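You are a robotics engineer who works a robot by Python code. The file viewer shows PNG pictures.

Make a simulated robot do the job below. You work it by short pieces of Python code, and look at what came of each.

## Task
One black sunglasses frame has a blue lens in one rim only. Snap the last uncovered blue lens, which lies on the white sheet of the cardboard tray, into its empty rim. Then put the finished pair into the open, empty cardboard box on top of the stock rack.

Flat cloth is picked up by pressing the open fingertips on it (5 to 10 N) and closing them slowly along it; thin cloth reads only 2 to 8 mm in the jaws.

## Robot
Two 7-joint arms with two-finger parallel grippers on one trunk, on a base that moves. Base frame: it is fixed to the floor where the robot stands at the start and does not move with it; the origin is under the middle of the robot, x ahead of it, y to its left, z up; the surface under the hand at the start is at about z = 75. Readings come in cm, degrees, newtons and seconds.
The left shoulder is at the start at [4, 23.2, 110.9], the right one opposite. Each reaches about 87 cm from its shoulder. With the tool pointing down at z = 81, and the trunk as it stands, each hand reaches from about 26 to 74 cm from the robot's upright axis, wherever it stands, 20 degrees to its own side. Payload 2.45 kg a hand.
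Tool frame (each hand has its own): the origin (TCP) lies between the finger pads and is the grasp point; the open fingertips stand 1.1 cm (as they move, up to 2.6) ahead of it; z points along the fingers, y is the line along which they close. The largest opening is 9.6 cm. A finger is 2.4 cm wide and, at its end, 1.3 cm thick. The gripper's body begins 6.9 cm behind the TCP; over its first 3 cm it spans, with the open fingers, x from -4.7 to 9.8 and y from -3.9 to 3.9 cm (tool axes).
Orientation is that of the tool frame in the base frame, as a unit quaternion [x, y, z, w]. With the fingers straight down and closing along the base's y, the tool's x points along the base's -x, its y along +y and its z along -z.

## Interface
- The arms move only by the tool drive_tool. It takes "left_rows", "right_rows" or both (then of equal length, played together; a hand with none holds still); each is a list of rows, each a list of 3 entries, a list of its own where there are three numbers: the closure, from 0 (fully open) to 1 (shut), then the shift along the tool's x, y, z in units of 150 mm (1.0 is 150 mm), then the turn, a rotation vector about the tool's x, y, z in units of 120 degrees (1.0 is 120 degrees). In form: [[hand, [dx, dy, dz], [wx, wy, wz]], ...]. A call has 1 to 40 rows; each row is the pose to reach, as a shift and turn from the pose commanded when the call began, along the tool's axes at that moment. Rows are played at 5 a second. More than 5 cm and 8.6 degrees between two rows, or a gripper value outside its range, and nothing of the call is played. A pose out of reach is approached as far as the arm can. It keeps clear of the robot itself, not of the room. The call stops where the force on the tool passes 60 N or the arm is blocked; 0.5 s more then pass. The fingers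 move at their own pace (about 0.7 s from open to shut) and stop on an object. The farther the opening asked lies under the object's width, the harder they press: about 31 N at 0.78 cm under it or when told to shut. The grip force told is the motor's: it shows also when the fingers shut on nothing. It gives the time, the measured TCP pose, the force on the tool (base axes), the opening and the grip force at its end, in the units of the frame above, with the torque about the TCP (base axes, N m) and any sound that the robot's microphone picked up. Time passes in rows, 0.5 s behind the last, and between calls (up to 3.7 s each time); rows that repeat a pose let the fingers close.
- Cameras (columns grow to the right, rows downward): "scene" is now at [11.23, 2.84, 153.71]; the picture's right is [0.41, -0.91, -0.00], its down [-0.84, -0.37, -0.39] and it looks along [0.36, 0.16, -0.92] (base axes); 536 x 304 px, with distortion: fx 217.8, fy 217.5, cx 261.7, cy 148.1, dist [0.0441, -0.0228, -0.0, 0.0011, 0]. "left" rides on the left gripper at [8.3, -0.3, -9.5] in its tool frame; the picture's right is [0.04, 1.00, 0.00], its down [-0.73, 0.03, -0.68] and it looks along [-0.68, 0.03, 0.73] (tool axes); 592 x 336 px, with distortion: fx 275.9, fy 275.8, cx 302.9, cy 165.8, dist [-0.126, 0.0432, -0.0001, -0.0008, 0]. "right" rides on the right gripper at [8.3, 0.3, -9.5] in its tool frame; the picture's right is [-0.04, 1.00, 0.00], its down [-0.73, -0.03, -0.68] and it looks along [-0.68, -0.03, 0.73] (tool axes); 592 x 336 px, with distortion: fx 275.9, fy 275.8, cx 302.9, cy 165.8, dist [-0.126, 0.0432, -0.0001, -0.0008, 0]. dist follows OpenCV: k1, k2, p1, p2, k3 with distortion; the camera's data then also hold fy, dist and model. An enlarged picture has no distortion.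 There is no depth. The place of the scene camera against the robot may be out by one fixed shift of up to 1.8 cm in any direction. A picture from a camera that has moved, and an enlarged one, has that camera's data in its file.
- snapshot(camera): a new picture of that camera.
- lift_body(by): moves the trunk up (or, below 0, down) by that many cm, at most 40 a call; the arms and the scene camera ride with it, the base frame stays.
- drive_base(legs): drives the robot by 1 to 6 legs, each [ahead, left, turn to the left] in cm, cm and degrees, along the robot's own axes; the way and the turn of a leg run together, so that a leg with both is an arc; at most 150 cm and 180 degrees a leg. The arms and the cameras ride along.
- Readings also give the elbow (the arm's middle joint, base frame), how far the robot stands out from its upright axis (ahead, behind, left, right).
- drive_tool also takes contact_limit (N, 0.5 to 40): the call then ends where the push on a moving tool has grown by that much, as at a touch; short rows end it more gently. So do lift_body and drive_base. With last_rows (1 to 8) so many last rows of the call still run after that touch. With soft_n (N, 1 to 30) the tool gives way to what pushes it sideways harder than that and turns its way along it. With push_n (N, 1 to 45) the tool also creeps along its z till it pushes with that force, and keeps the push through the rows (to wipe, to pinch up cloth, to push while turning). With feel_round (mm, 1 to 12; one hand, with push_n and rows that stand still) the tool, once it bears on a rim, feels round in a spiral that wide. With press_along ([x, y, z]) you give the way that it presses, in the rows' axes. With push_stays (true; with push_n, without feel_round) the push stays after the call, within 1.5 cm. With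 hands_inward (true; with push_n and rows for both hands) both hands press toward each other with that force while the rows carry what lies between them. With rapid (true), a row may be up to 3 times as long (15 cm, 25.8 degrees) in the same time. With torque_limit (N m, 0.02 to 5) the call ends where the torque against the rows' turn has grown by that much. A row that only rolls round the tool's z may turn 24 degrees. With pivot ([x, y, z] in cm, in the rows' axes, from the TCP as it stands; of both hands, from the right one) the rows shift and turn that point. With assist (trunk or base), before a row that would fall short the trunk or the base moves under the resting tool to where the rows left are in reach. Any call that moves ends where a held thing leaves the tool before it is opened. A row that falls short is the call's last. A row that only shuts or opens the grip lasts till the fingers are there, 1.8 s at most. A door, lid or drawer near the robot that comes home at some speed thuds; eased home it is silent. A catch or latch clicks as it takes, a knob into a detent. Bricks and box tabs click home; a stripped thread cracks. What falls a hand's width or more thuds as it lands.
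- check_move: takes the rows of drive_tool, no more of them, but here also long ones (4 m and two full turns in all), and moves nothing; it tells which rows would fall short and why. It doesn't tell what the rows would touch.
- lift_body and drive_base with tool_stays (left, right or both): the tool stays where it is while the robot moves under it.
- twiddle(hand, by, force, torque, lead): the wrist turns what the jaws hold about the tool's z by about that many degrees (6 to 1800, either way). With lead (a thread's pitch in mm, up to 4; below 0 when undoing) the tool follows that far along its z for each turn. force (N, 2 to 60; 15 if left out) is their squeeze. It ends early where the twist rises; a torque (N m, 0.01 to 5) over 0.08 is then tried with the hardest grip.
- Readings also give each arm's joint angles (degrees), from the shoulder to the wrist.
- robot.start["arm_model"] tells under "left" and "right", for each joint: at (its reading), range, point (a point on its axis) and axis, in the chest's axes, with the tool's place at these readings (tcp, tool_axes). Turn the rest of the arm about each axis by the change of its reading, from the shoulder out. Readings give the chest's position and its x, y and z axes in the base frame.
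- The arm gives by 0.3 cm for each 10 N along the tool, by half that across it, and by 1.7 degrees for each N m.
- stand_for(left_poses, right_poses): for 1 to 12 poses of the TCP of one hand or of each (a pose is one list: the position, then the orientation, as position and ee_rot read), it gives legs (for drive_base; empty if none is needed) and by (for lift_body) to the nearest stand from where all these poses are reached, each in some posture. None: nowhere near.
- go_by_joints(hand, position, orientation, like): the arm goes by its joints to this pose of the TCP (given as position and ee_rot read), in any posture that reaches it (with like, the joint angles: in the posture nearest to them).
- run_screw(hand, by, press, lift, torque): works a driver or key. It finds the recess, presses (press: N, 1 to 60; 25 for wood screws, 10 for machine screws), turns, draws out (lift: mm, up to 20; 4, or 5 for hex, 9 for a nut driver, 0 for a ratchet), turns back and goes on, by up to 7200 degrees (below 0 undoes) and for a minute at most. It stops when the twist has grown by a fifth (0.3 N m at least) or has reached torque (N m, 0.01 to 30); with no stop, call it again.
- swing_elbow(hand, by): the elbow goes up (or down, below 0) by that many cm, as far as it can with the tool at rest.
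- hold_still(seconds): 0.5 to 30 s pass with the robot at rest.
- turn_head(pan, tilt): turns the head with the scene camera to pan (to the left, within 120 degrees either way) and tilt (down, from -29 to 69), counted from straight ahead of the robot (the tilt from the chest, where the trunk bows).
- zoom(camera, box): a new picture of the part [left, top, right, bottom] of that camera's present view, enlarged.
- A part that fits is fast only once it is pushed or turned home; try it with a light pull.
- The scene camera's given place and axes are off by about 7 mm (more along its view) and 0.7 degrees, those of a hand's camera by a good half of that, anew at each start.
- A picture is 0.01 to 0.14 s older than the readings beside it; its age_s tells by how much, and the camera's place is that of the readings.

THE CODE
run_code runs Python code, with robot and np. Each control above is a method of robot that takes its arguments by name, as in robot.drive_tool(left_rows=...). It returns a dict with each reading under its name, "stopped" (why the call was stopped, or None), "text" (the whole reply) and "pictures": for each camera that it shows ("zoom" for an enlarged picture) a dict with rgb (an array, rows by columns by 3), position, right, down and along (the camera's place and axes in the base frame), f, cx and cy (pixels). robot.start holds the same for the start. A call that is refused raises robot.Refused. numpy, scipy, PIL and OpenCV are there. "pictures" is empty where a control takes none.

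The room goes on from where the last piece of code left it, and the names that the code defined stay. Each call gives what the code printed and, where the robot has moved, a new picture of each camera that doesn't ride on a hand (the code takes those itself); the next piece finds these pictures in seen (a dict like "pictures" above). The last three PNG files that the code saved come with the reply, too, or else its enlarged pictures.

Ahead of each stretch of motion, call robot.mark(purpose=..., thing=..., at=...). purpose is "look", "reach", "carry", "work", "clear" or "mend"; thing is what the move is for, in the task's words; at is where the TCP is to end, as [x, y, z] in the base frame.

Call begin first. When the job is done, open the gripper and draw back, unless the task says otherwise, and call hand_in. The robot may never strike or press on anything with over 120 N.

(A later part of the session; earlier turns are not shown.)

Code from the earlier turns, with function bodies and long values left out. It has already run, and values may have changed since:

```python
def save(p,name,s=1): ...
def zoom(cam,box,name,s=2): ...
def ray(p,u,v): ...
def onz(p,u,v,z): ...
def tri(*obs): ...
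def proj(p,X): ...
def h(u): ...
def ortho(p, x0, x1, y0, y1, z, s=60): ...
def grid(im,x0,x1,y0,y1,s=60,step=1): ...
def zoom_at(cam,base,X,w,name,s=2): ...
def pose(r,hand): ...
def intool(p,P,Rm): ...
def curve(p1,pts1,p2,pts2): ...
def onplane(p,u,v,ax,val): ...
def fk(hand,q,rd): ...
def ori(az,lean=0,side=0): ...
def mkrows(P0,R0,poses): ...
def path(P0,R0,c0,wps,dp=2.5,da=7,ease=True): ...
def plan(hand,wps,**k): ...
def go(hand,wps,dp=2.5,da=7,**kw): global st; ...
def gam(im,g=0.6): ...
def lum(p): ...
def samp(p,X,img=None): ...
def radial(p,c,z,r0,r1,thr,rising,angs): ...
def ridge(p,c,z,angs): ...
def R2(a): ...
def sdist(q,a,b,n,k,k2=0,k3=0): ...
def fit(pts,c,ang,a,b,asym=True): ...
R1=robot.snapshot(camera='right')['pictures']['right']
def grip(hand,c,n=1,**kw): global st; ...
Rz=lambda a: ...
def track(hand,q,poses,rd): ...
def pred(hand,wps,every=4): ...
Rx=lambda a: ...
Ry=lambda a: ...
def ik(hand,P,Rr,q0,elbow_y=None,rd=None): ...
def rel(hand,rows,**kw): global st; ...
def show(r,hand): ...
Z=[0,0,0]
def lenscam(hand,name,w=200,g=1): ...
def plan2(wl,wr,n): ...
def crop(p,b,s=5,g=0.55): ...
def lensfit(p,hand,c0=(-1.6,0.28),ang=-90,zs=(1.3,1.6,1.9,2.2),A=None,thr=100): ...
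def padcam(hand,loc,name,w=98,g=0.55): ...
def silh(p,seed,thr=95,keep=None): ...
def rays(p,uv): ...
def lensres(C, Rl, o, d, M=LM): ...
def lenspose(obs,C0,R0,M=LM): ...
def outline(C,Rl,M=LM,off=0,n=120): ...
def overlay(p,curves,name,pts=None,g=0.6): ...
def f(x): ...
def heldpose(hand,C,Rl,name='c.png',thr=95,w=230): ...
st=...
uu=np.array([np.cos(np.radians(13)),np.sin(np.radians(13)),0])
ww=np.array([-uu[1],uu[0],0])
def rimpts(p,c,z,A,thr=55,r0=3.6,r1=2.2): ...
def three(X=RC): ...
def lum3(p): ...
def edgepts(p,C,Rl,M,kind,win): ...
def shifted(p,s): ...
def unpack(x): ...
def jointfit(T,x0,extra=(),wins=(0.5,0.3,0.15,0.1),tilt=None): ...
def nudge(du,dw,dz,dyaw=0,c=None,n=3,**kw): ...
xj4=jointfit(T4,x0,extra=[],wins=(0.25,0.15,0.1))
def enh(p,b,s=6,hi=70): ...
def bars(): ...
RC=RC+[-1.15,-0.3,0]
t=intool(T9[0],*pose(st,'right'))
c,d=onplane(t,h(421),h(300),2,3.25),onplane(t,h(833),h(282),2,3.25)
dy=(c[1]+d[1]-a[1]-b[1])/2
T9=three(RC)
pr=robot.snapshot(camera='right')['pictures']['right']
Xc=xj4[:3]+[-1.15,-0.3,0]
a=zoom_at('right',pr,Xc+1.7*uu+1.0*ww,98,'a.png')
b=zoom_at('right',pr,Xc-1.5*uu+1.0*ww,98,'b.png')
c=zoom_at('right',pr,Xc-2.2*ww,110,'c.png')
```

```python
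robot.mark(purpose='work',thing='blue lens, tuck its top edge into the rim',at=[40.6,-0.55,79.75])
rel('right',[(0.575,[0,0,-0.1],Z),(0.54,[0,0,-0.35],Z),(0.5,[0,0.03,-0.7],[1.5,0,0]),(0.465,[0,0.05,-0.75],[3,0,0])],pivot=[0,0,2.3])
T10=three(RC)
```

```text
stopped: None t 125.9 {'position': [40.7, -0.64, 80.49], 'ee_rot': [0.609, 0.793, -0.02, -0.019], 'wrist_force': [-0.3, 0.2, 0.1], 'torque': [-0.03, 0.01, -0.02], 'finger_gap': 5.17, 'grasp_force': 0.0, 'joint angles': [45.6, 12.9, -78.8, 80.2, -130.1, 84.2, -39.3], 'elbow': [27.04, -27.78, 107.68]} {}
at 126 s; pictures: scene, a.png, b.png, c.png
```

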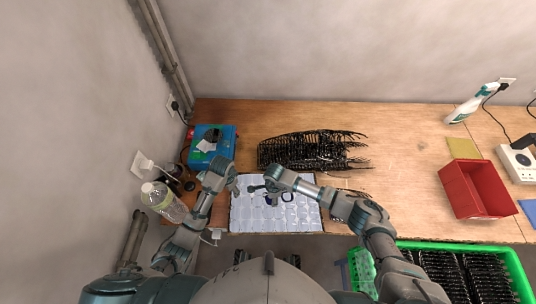

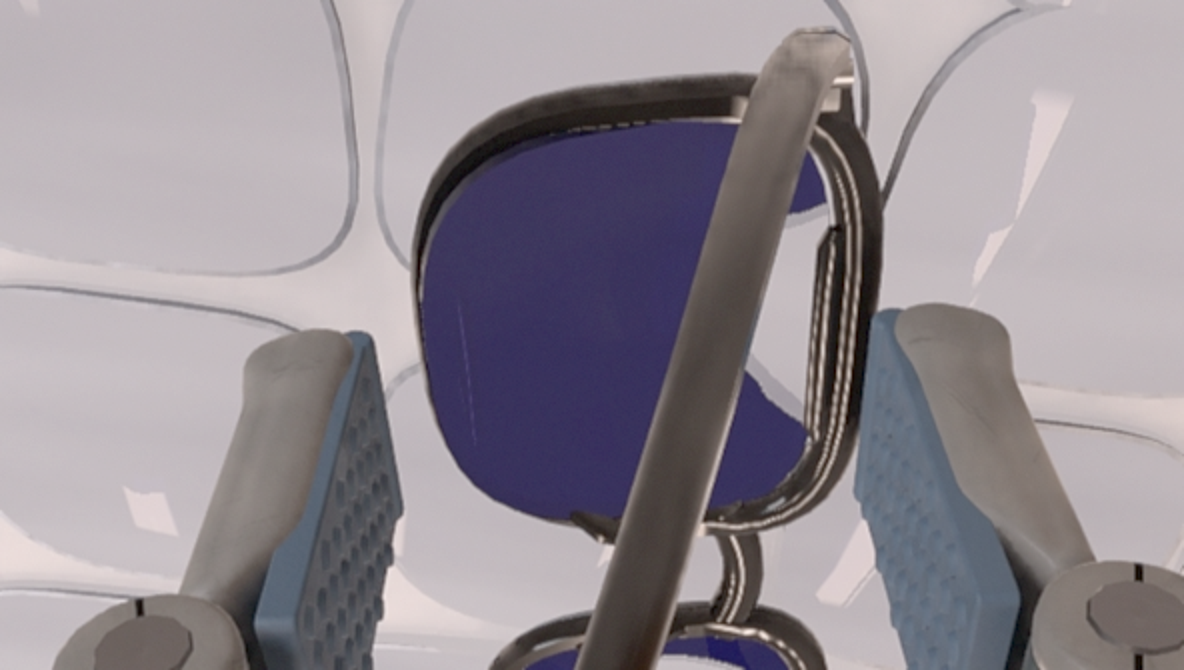

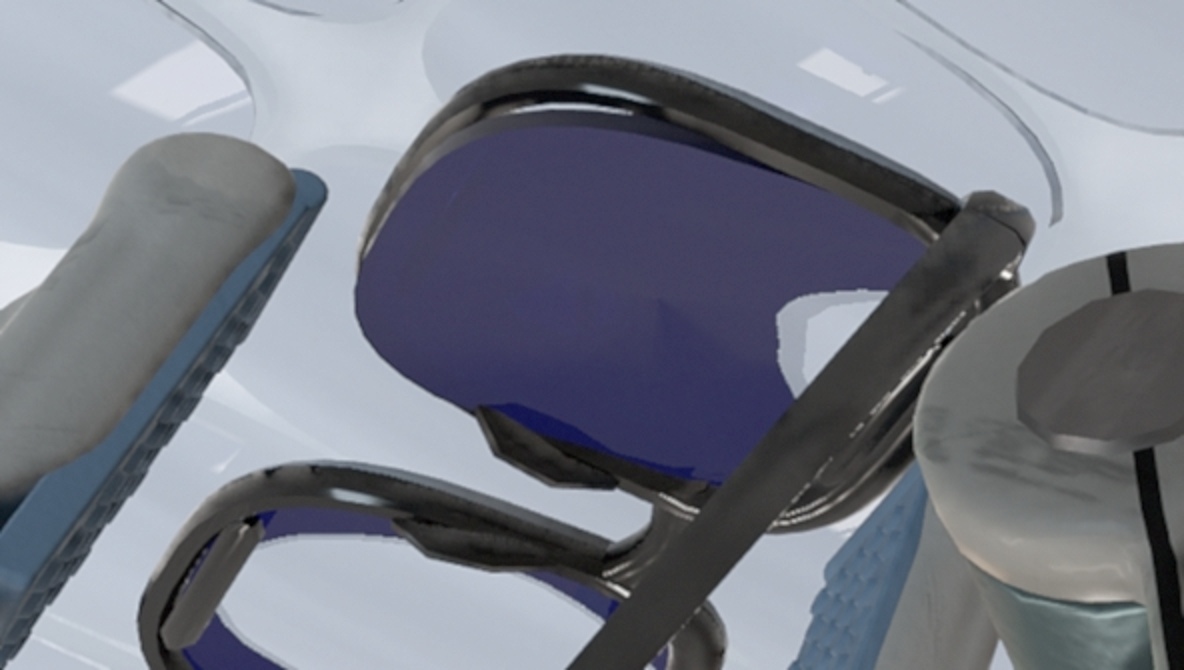

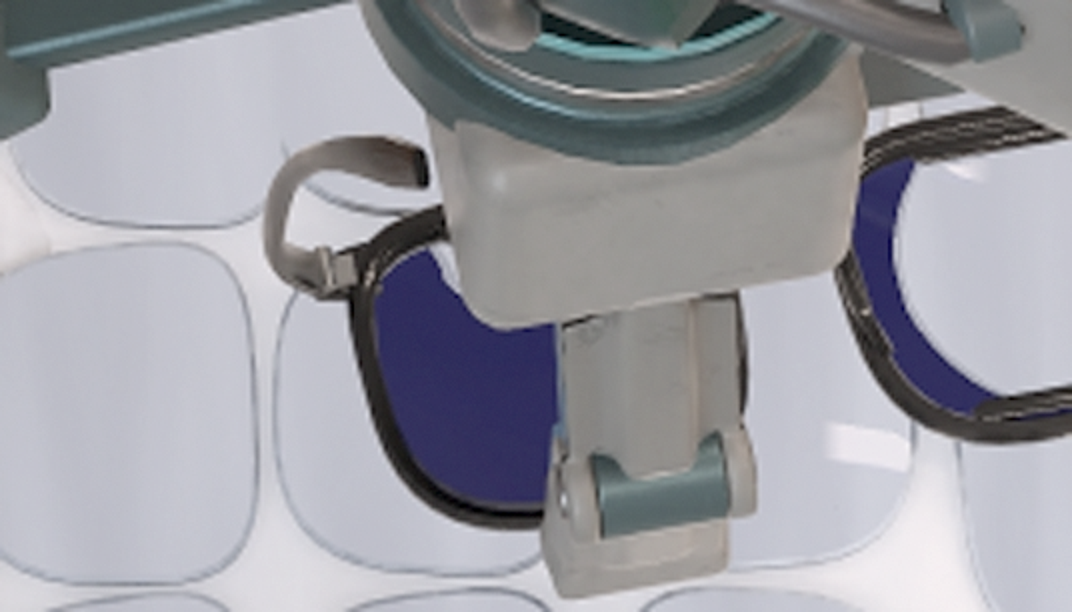

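```python
rel('right',[(0.465,[0,0.15,0.25],Z),(0.465,[0,0.2,0.5],Z),(0.465,[0,0.2,0.72],Z),(0.5,[0,0.25,0.75],Z),(0.535,[0,0.3,0.72],Z)],contact_limit=8)
T11=three(RC)
```

```text
stopped: None t 127.7 {'position': [41.08, -0.63, 79.9], 'ee_rot': [0.609, 0.792, -0.023, -0.02], 'wrist_force': [-0.3, -1.3, 1.3], 'torque': [-0.05, 0.03, 0.01], 'finger_gap': 4.44, 'grasp_force': 0.8, 'joint angles': [45.6, 12.0, -79.0, 78.0, -130.0, 83.3, -40.3], 'elbow': [26.95, -27.67, 107.51]} {}
at 128 s; pictures: scene, a.png, b.png, c.png
```

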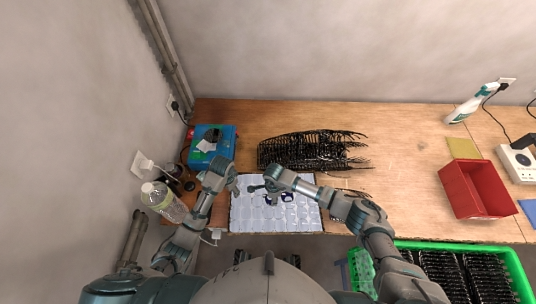

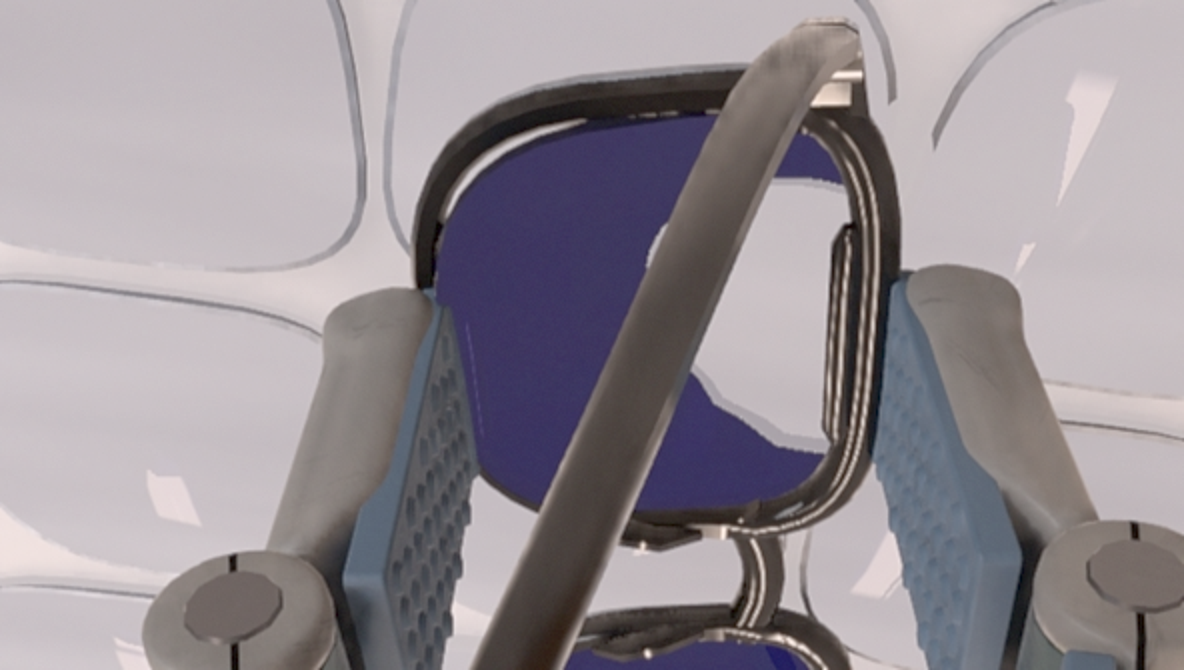

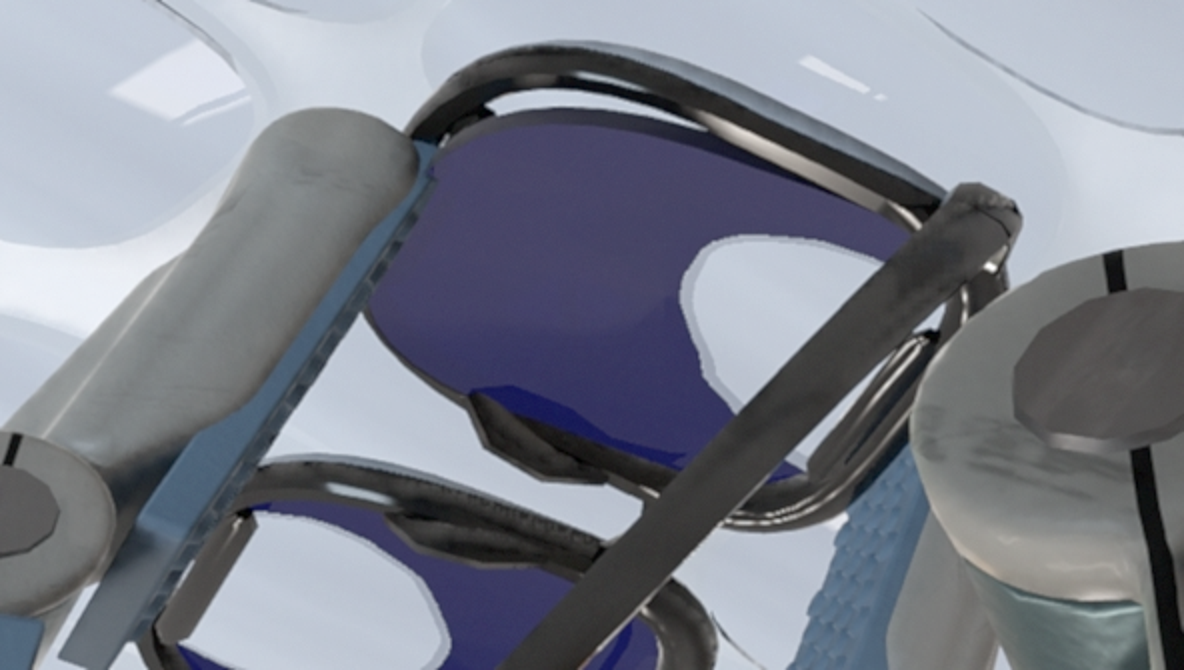

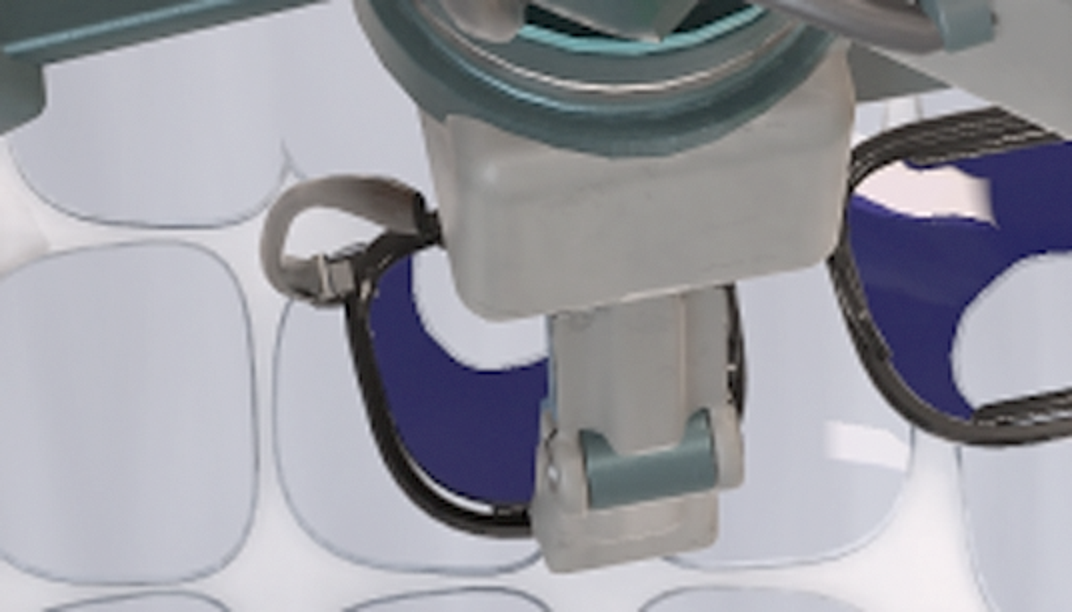

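```python
rel('right',[(0.572,[0,0.1,0],Z)],contact_limit=8)
T11=three(RC)
```

```text
stopped: None t 128.7 {'position': [41.18, -0.52, 79.73], 'ee_rot': [0.609, 0.792, -0.022, -0.019], 'wrist_force': [-0.7, 0.3, 2.0], 'torque': [0.01, -0.01, -0.01], 'finger_gap': 4.3, 'grasp_force': 6.9, 'joint angles': [45.6, 12.1, -79.1, 78.1, -130.3, 83.2, -40.2], 'elbow': [26.95, -27.67, 107.51]} {}
at 129 s; pictures: scene, a.png, b.png, c.png
```

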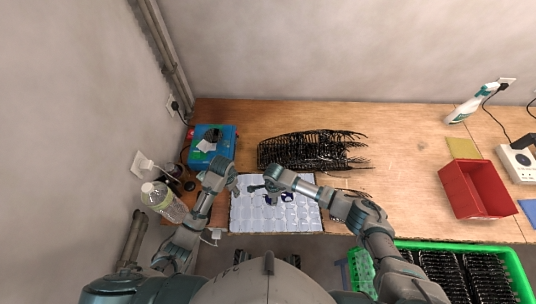

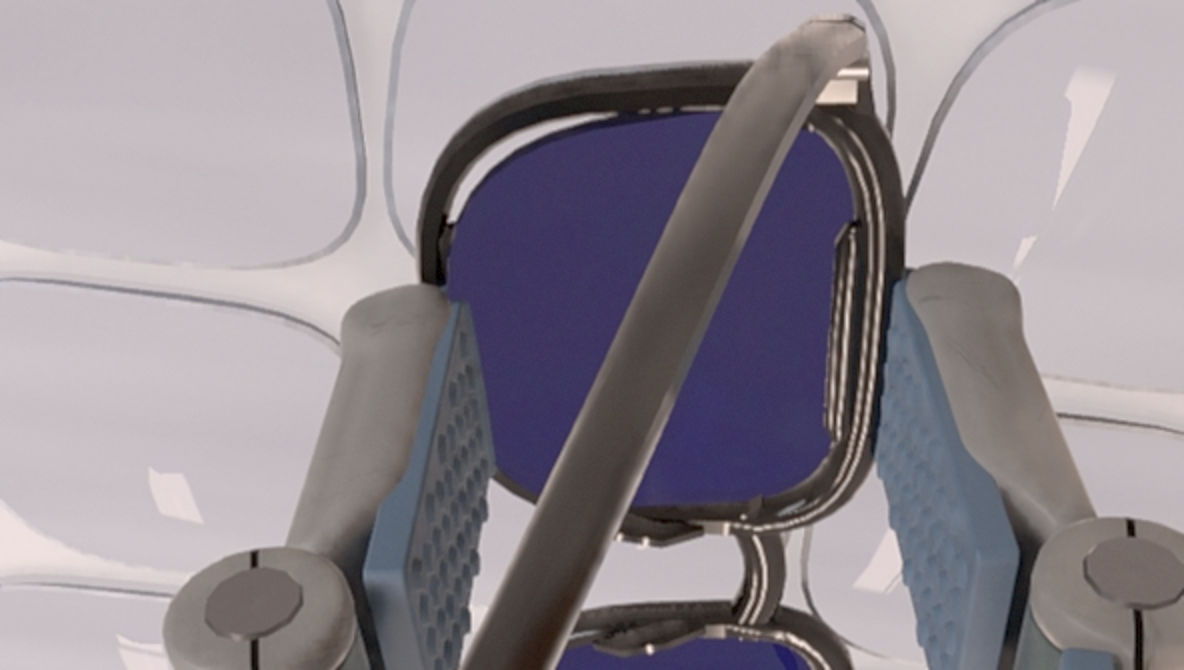

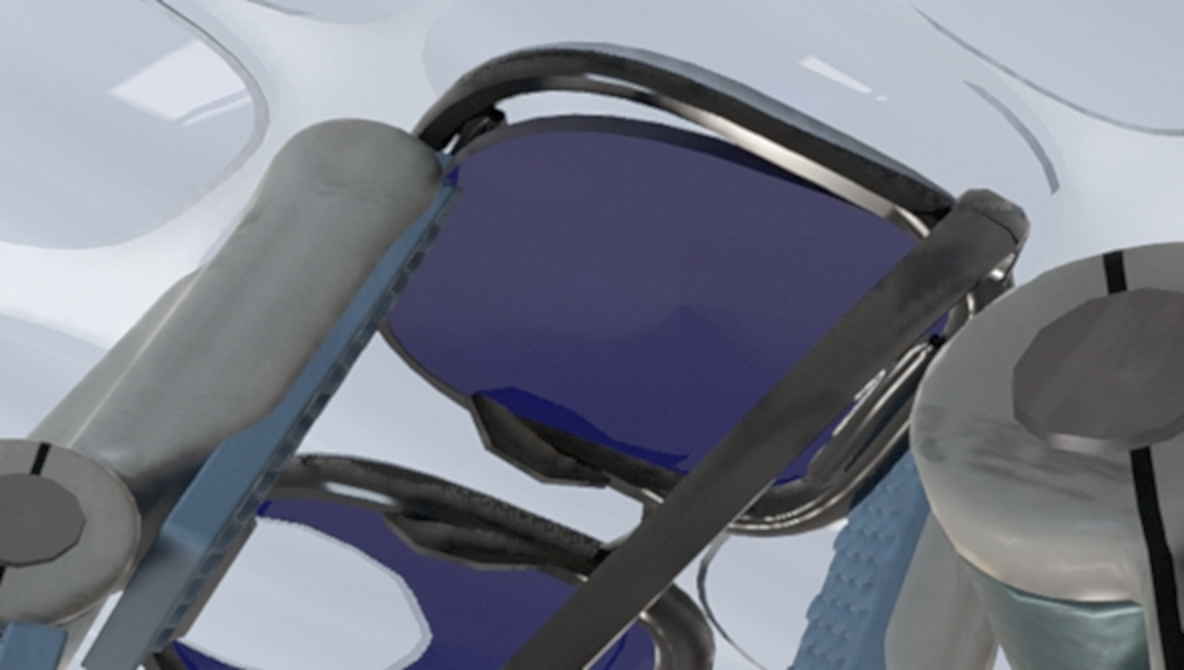

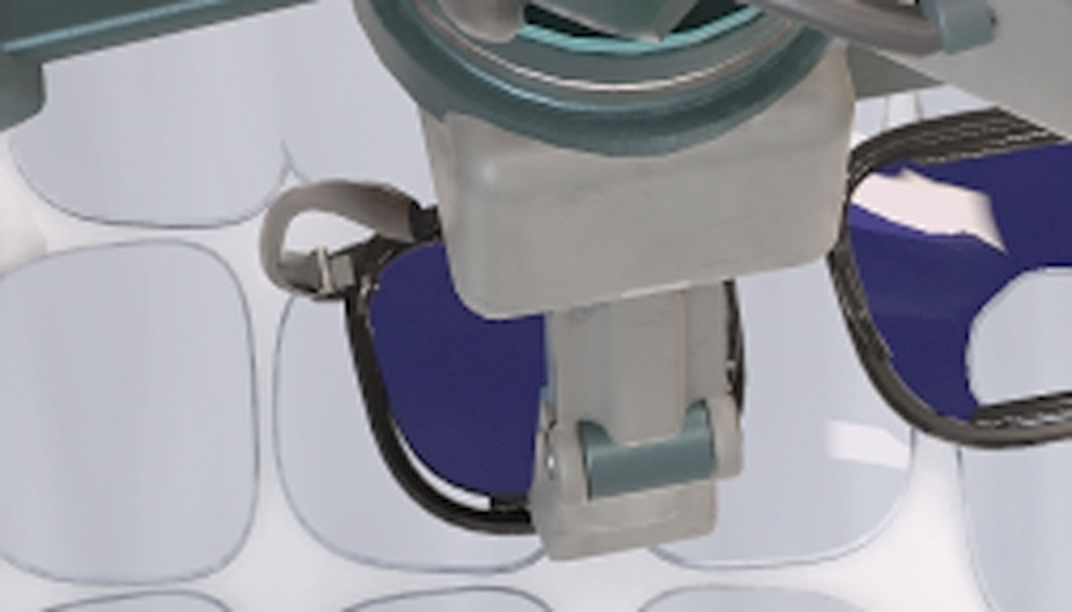

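```python
robot.mark(purpose='work',thing='blue lens, snap it into the empty rim',at=[40.6,-0.65,79.5])
rel('right',[(0.53,[0,0,0],Z),(0.53,[0,0,-0.5],Z),(0.53,[0,-0.1,-1.1],Z),(0.75,[0,-0.35,-1.25],[-0.7,0,0]),(1,[0,-0.58,-1.2],[-1.5,0,0]),(1,[0,-0.58,-1.0],[-1.5,0,0])],pivot=[0,0,2.3])
rel('right',[(1,[0,0,0.12*i],Z) for i in range(1,14)],contact_limit=4)
T12=three(RC)
```

```text
stopped: None t 130.4 {'position': [40.57, -0.7, 80.87], 'ee_rot': [0.609, 0.793, -0.013, -0.011], 'wrist_force': [0.7, 0.2, -0.1], 'torque': [0.03, 0.02, 0.01], 'finger_gap': 0.0, 'grasp_force': 23.9, 'joint angles': [45.7, 13.7, -79.3, 82.3, -131.1, 83.9, -38.0], 'elbow': [26.73, -28.27, 107.79]} {}
stopped: stopped in row 9 (right hand): the force on the tool changed by as much as was asked; the commanded pose now lies on the row's line, as far along as the tool got t 132.7 {'position': [40.66, -0.82, 79.96], 'ee_rot': [0.609, 0.793, -0.013, -0.011], 'wrist_force': [0.3, 0.7, 1.0], 'torque': [-0.02, -0.01, 0.01], 'finger_gap': 0.0, 'grasp_force': 24.2, 'joint angles': [45.3, 13.4, -79.7, 81.1, -131.4, 82.9, -38.4], 'elbow': [26.45, -28.35, 107.3]} {}
at 133 s; pictures: scene, a.png, b.png, c.png
```

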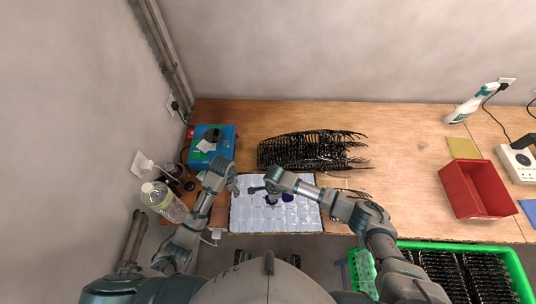

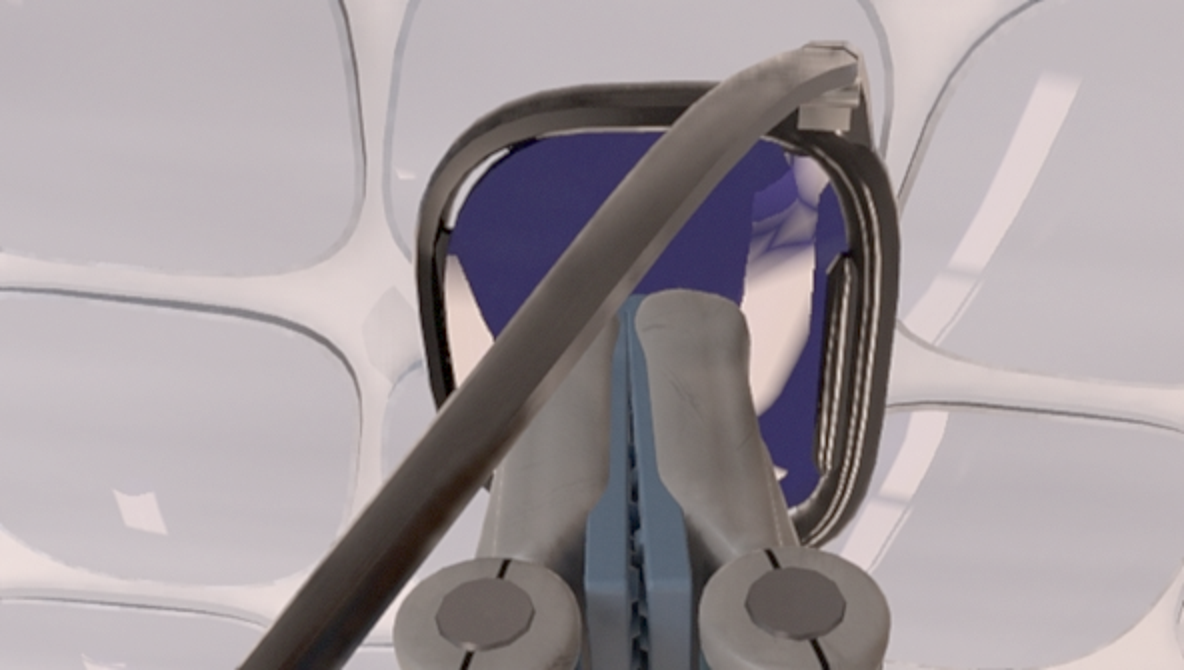

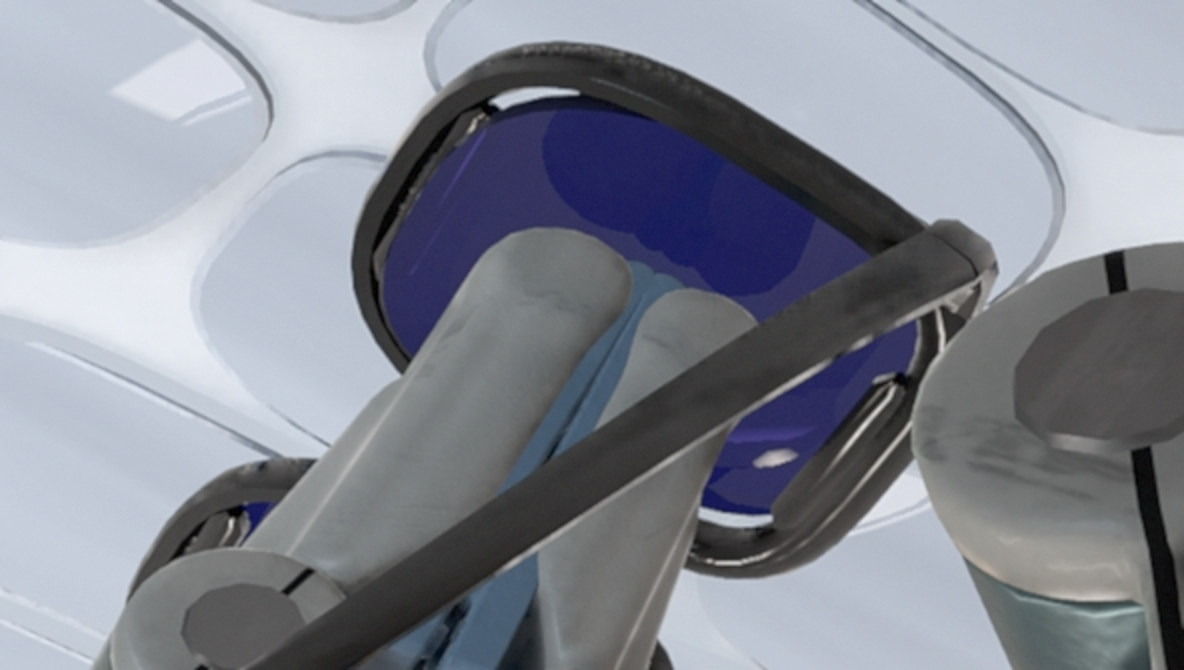

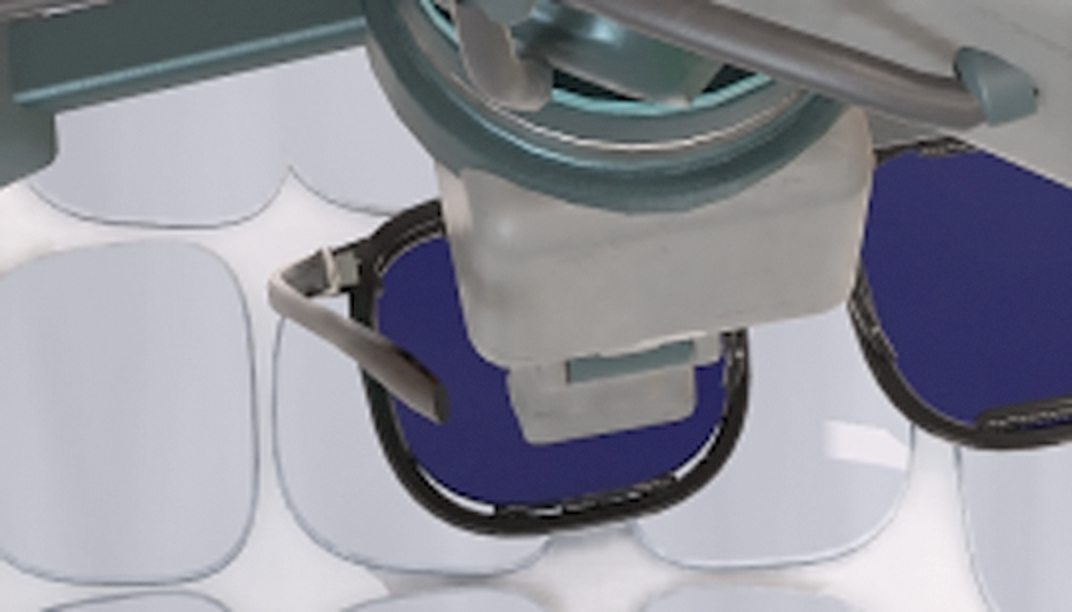

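```python
rel('right',[(1,Z,Z)]*5,push_n=14,push_stays=True); print([l for l in st['text'].split('\n') if not l.startswith(('left','right','chest','head','robot','stands','trunk'))])
T13=three(RC)
```

```text
stopped: None t 134.0 {'position': [40.61, -0.66, 79.89], 'ee_rot': [0.609, 0.793, -0.008, -0.012], 'wrist_force': [0.6, -0.8, 11.5], 'mean force': [-0.42, -1.67, 11.66], 'still pressing with': 14, 'torque': [0.12, -0.03, 0.0], 'finger_gap': 0.0, 'grasp_force': 25.0, 'joint angles': [45.2, 13.3, -79.7, 80.7, -131.5, 82.2, -38.7], 'elbow': [26.61, -28.17, 107.21]} {}
['t: 134.0']
at 134 s; pictures: scene, a.png, b.png, c.png
```

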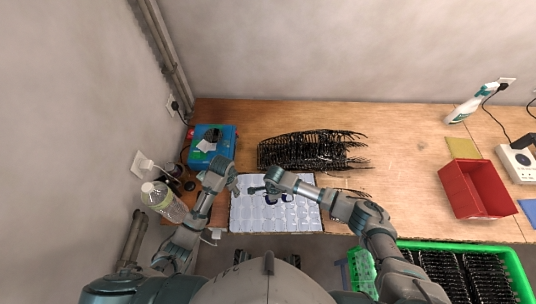

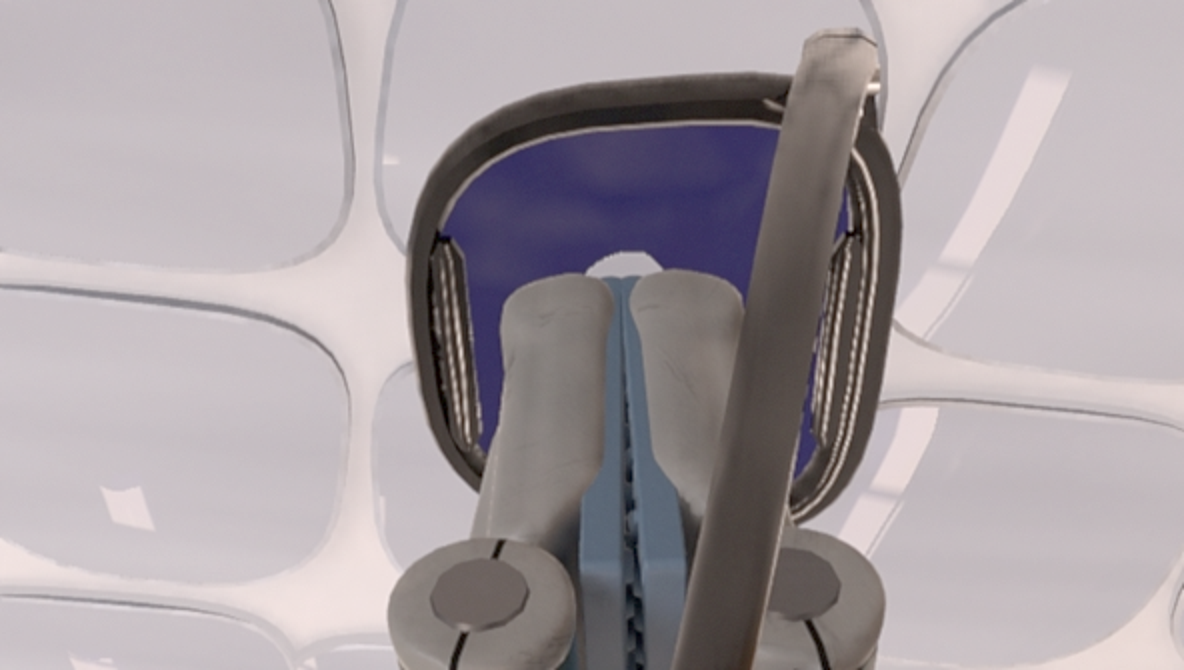

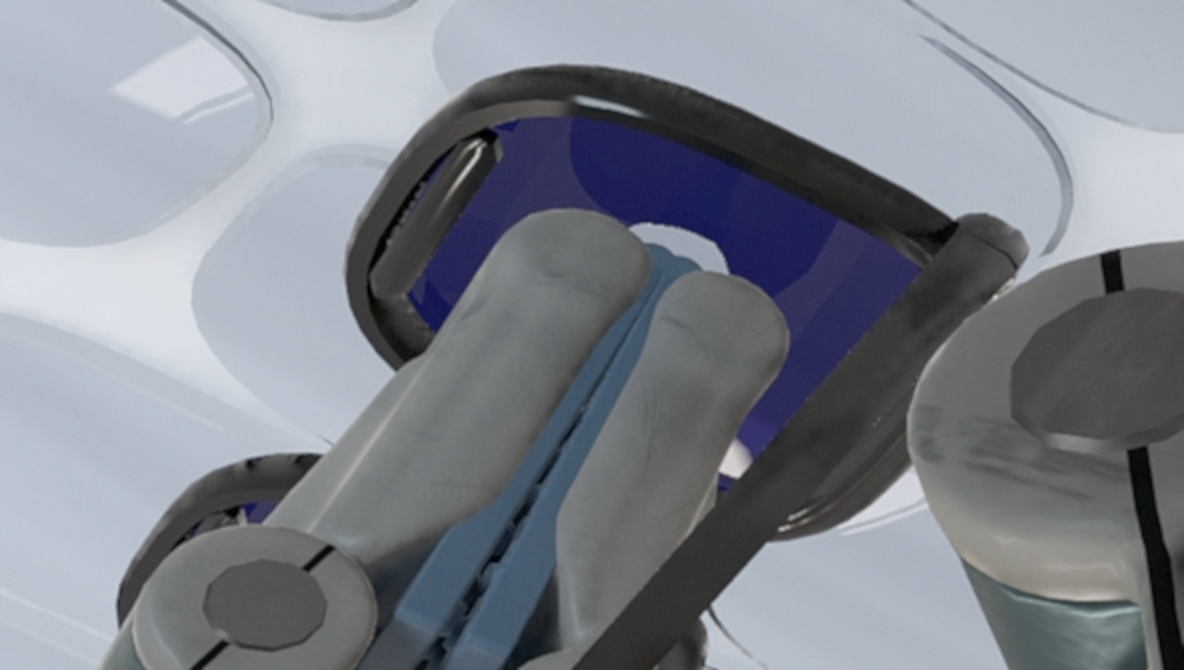

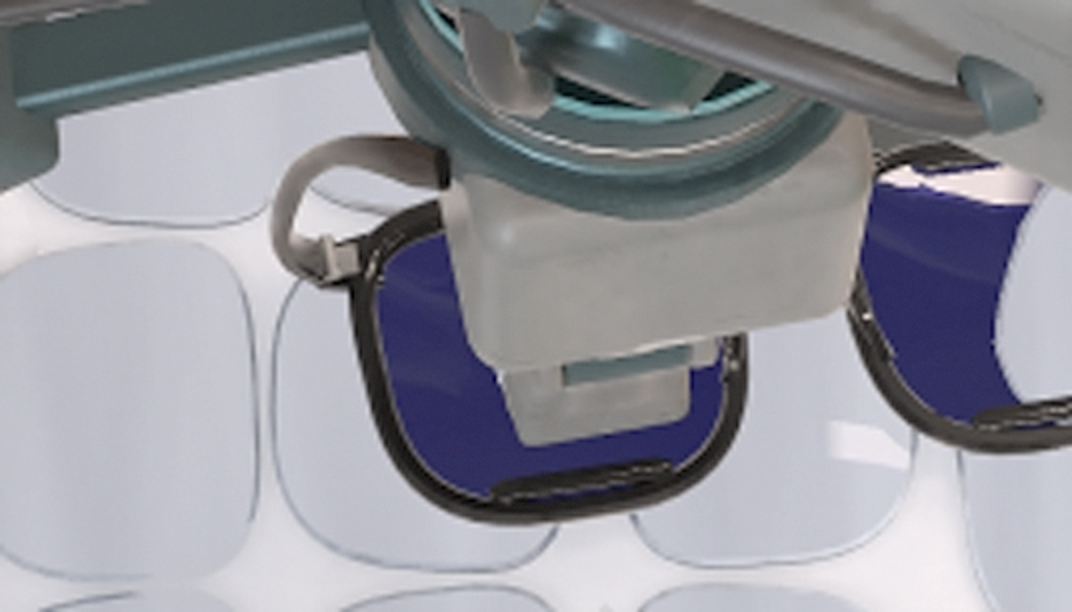

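```python
robot.mark(purpose='clear',thing='blue lens',at=[42,-3,95])
rel('right',[(1,[0,0,-0.5],Z),(1,[-0.3,0.1,-1.5],Z),(0.95,[-1.2,0.5,-3.2],Z),(0.85,[-2,1,-5.5],Z)])
T14=three(RC)
ps=robot.snapshot(camera='scene')['pictures']['scene']; zs9=zoom_at('scene',ps,[40.5,-4,80],60,'c.png')
```

```text
stopped: None t 135.2 {'position': [42.15, -2.33, 84.77], 'ee_rot': [0.61, 0.792, -0.011, -0.012], 'wrist_force': [1.4, -0.8, -0.3], 'torque': [0.02, -0.01, -0.01], 'finger_gap': 1.4, 'grasp_force': 0.0, 'joint angles': [49.1, 16.9, -77.4, 86.9, -127.5, 87.5, -38.4], 'elbow': [27.79, -30.26, 109.1]} {}
at 135 s; pictures: scene, a.png, b.png, c.png
```

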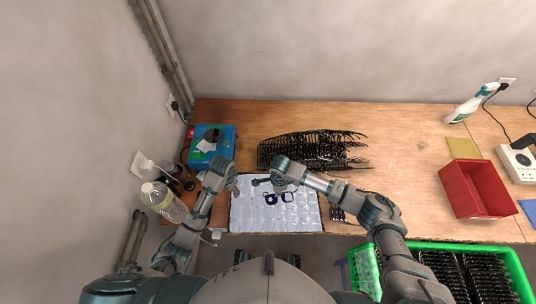

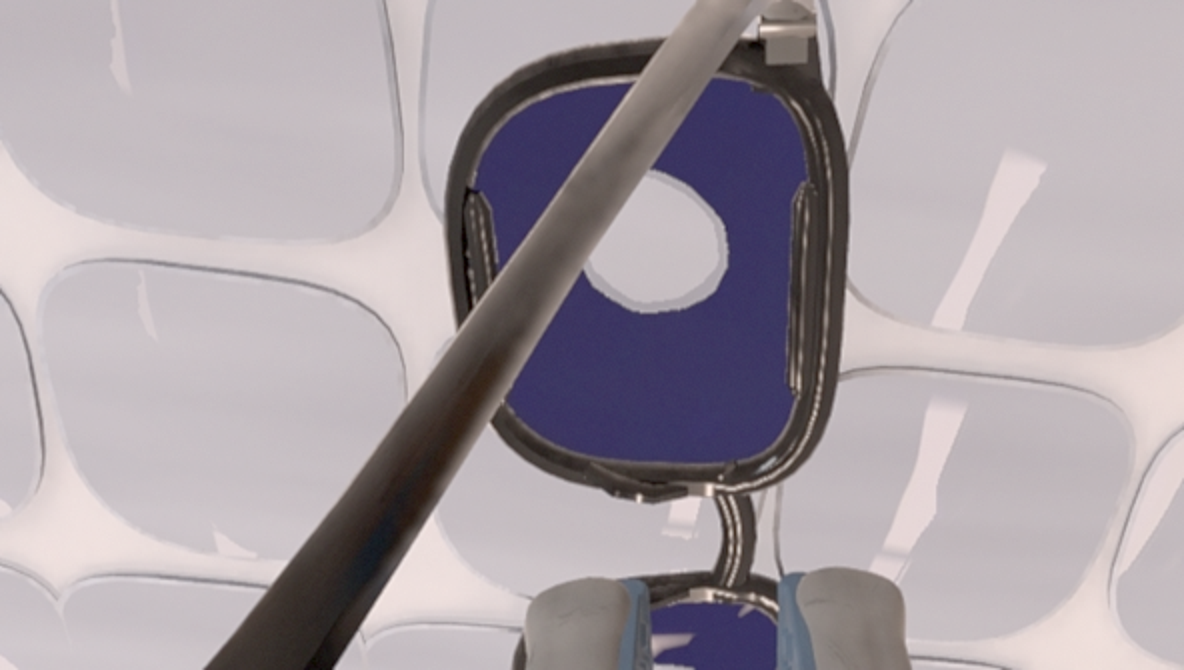

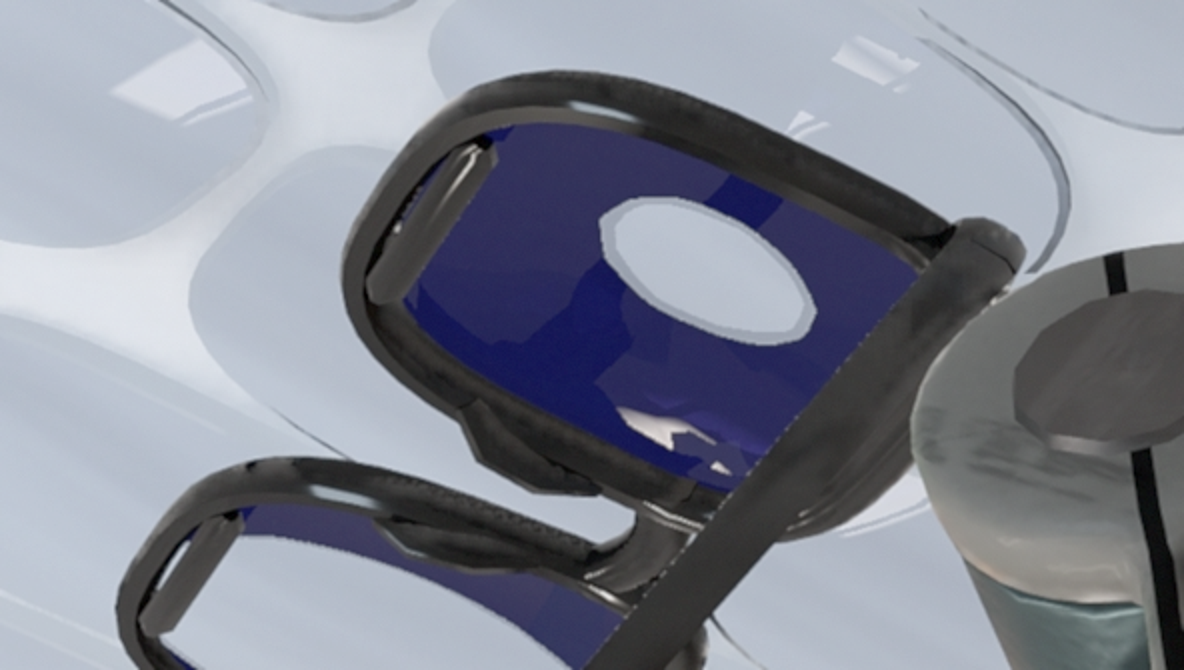

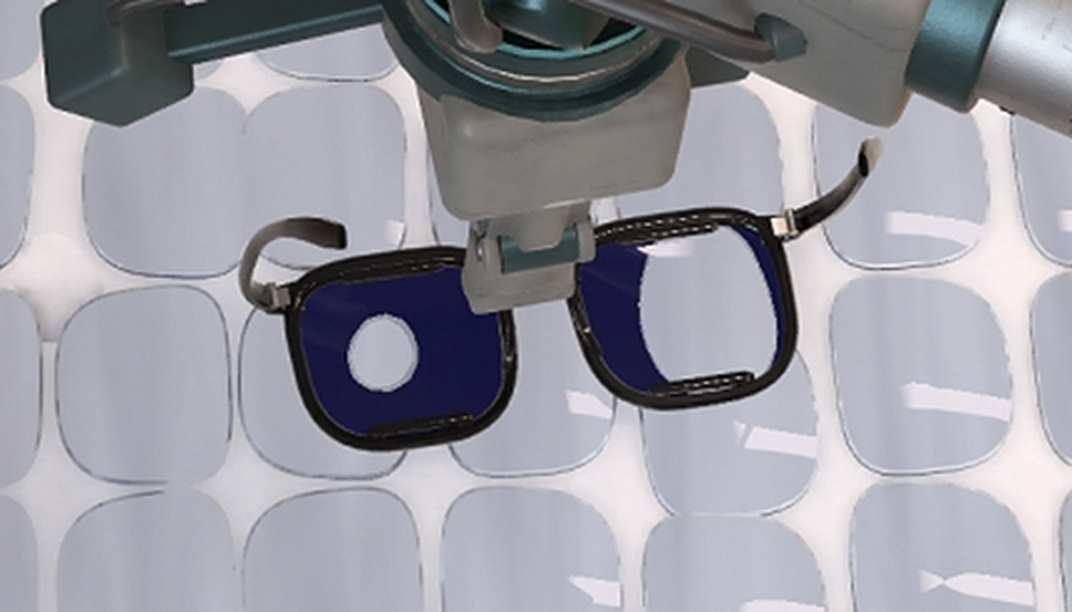

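```python
hg=onz(zs9,h(785),h(222),78.2); hgl=onz(zs9,h(277),h(297),78.2); print(hg,hgl,np.degrees(np.arctan2(hg[0]-hgl[0],hgl[1]-hg[1])),onz(zs9,h(866),h(163),92))
Pg=np.array([hg[0]-1.3,hg[1]-0.5,87.6]); Rg=ori(186.5,0,-3)
robot.mark(purpose='reach',thing='finished pair of sunglasses (right temple)',at=Pg.tolist())
go('right',[([43,-3.5,92],ori(110),0.8),([43,-5.5,96.3],ori(140),0.7),(Pg+[0,0.3,8.6],ori(186.5,0,-2),0.6)],dp=2.5,da=8)
R7=robot.snapshot(camera='right')['pictures']['right']; save(R7,'a.png',2)
print(tri((zs9,h(866),h(163)),(R7,h(660),h(135))))
```

```text
[ 43.98 -10.38  78.2 ] [40.81  2.56 78.2 ] 13.747026233393767 [ 40.26 -10.58  92.  ]
stopped: None t 138.5 {'position': [42.8, -10.74, 96.16], 'ee_rot': [-0.058, 0.998, -0.017, 0.003], 'wrist_force': [-0.3, -0.5, -0.2], 'torque': [-0.02, 0.02, 0.01], 'finger_gap': 3.76, 'grasp_force': 0.0, 'joint angles': [65.3, 32.7, -83.0, 106.1, -113.1, 91.0, -114.4], 'elbow': [29.97, -39.21, 118.61]} {}
(array([ 38.78, -10.09,  95.49]), [0.07750216536171864, 0.07750216536170028])
at 138 s; pictures: scene, a.png
```

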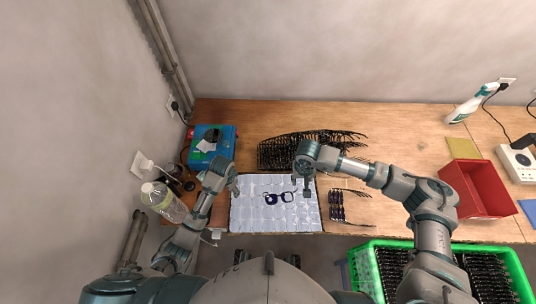

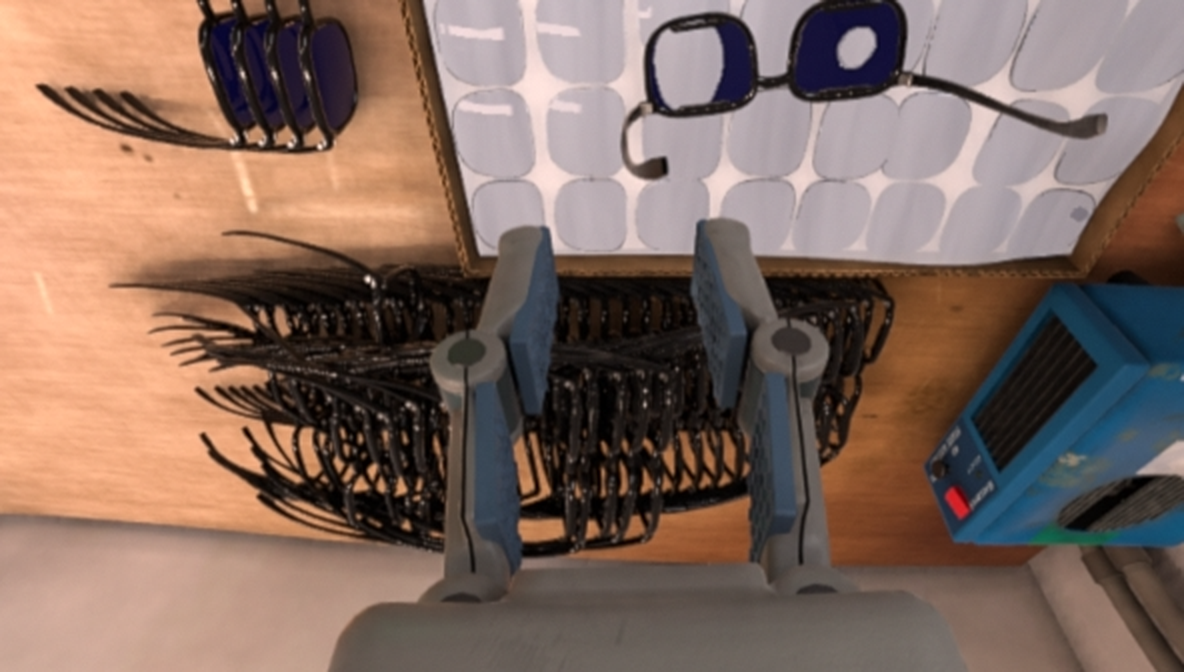

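```python
h1,t1=onz(R1,h(613),h(101),78.3),onz(R1,h(675),h(133),91.8); h2,t2=onz(R7,h(646),h(107),77.8),onz(R7,h(664),h(166),91.5); print(h1,t1,h2,t2)
Pg=np.array([50.05,5.35,87.93])+0.33*(h2-h1)+0.67*(t2-t1); print(Pg)
Rg=ori(186.5,0,-1.5)
go('right',[(Pg+[0,0.1,5.5],Rg,0.6),(Pg,Rg,0.68)],dp=2)
R8=robot.snapshot(camera='right')['pictures']['right']; save(R8,'a.png',2)
grip('right',[0.85,1.0])
robot.mark(purpose='carry',thing='finished pair of sunglasses',at=(Pg+[0,0,2.5]).tolist())
P,Rr=pose(st,'right'); Pg2=P.copy()
go('right',[(P+[0,0,2.0],Rr,1)],dp=0.7)
R9=robot.snapshot(camera='right')['pictures']['right']; zr11=zoom_at('right',R9,[41,-3.5,79.5],240,'b.png'); overlay(zr11,[],'b.png')
pl=robot.snapshot(camera='left')['pictures']['left']; zl17=zoom_at('left',pl,[40.5,-2.5,79.8],130,'c.png'); overlay(zl17,[],'c.png')
```

```text
[51.78  5.38 78.3 ] [47.67  6.73 91.8 ] [44.7  -9.26 77.8 ] [41.25 -9.46 91.5 ]
[ 43.41 -10.33  87.56]
stopped: None t 140.0 {'position': [43.18, -10.24, 87.59], 'ee_rot': [-0.058, 0.998, -0.015, 0.001], 'wrist_force': [0.4, 0.0, -0.6], 'torque': [0.02, -0.01, -0.02], 'finger_gap': 3.19, 'grasp_force': 0.1, 'joint angles': [58.4, 29.6, -86.3, 96.7, -120.1, 82.8, -118.0], 'elbow': [28.75, -37.69, 114.69]} {}
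stopped: None t 141.0 {'position': [43.16, -10.27, 87.58], 'ee_rot': [-0.058, 0.998, -0.015, 0.0], 'wrist_force': [-0.5, 0.8, 0.7], 'mean force': [0.05, 0.07, 0.03], 'torque': [0.02, 0.04, 0.02], 'finger_gap': 0.35, 'grasp_force': 27.6, 'joint angles': [58.4, 29.7, -86.3, 96.7, -119.9, 82.8, -118.2], 'elbow': [28.75, -37.69, 114.69]} {}
stopped: None t 142.3 {'position': [43.29, -10.2, 89.72], 'ee_rot': [-0.058, 0.998, -0.015, 0.001], 'wrist_force': [0.5, 0.2, -0.1], 'torque': [-0.02, 0.01, -0.02], 'finger_gap': 0.35, 'grasp_force': 28.3, 'joint angles': [60.0, 30.2, -85.5, 98.7, -118.5, 84.8, -117.3], 'elbow': [29.46, -37.96, 115.74]} {}
at 142 s; pictures: scene, a.png, b.png, c.png
```

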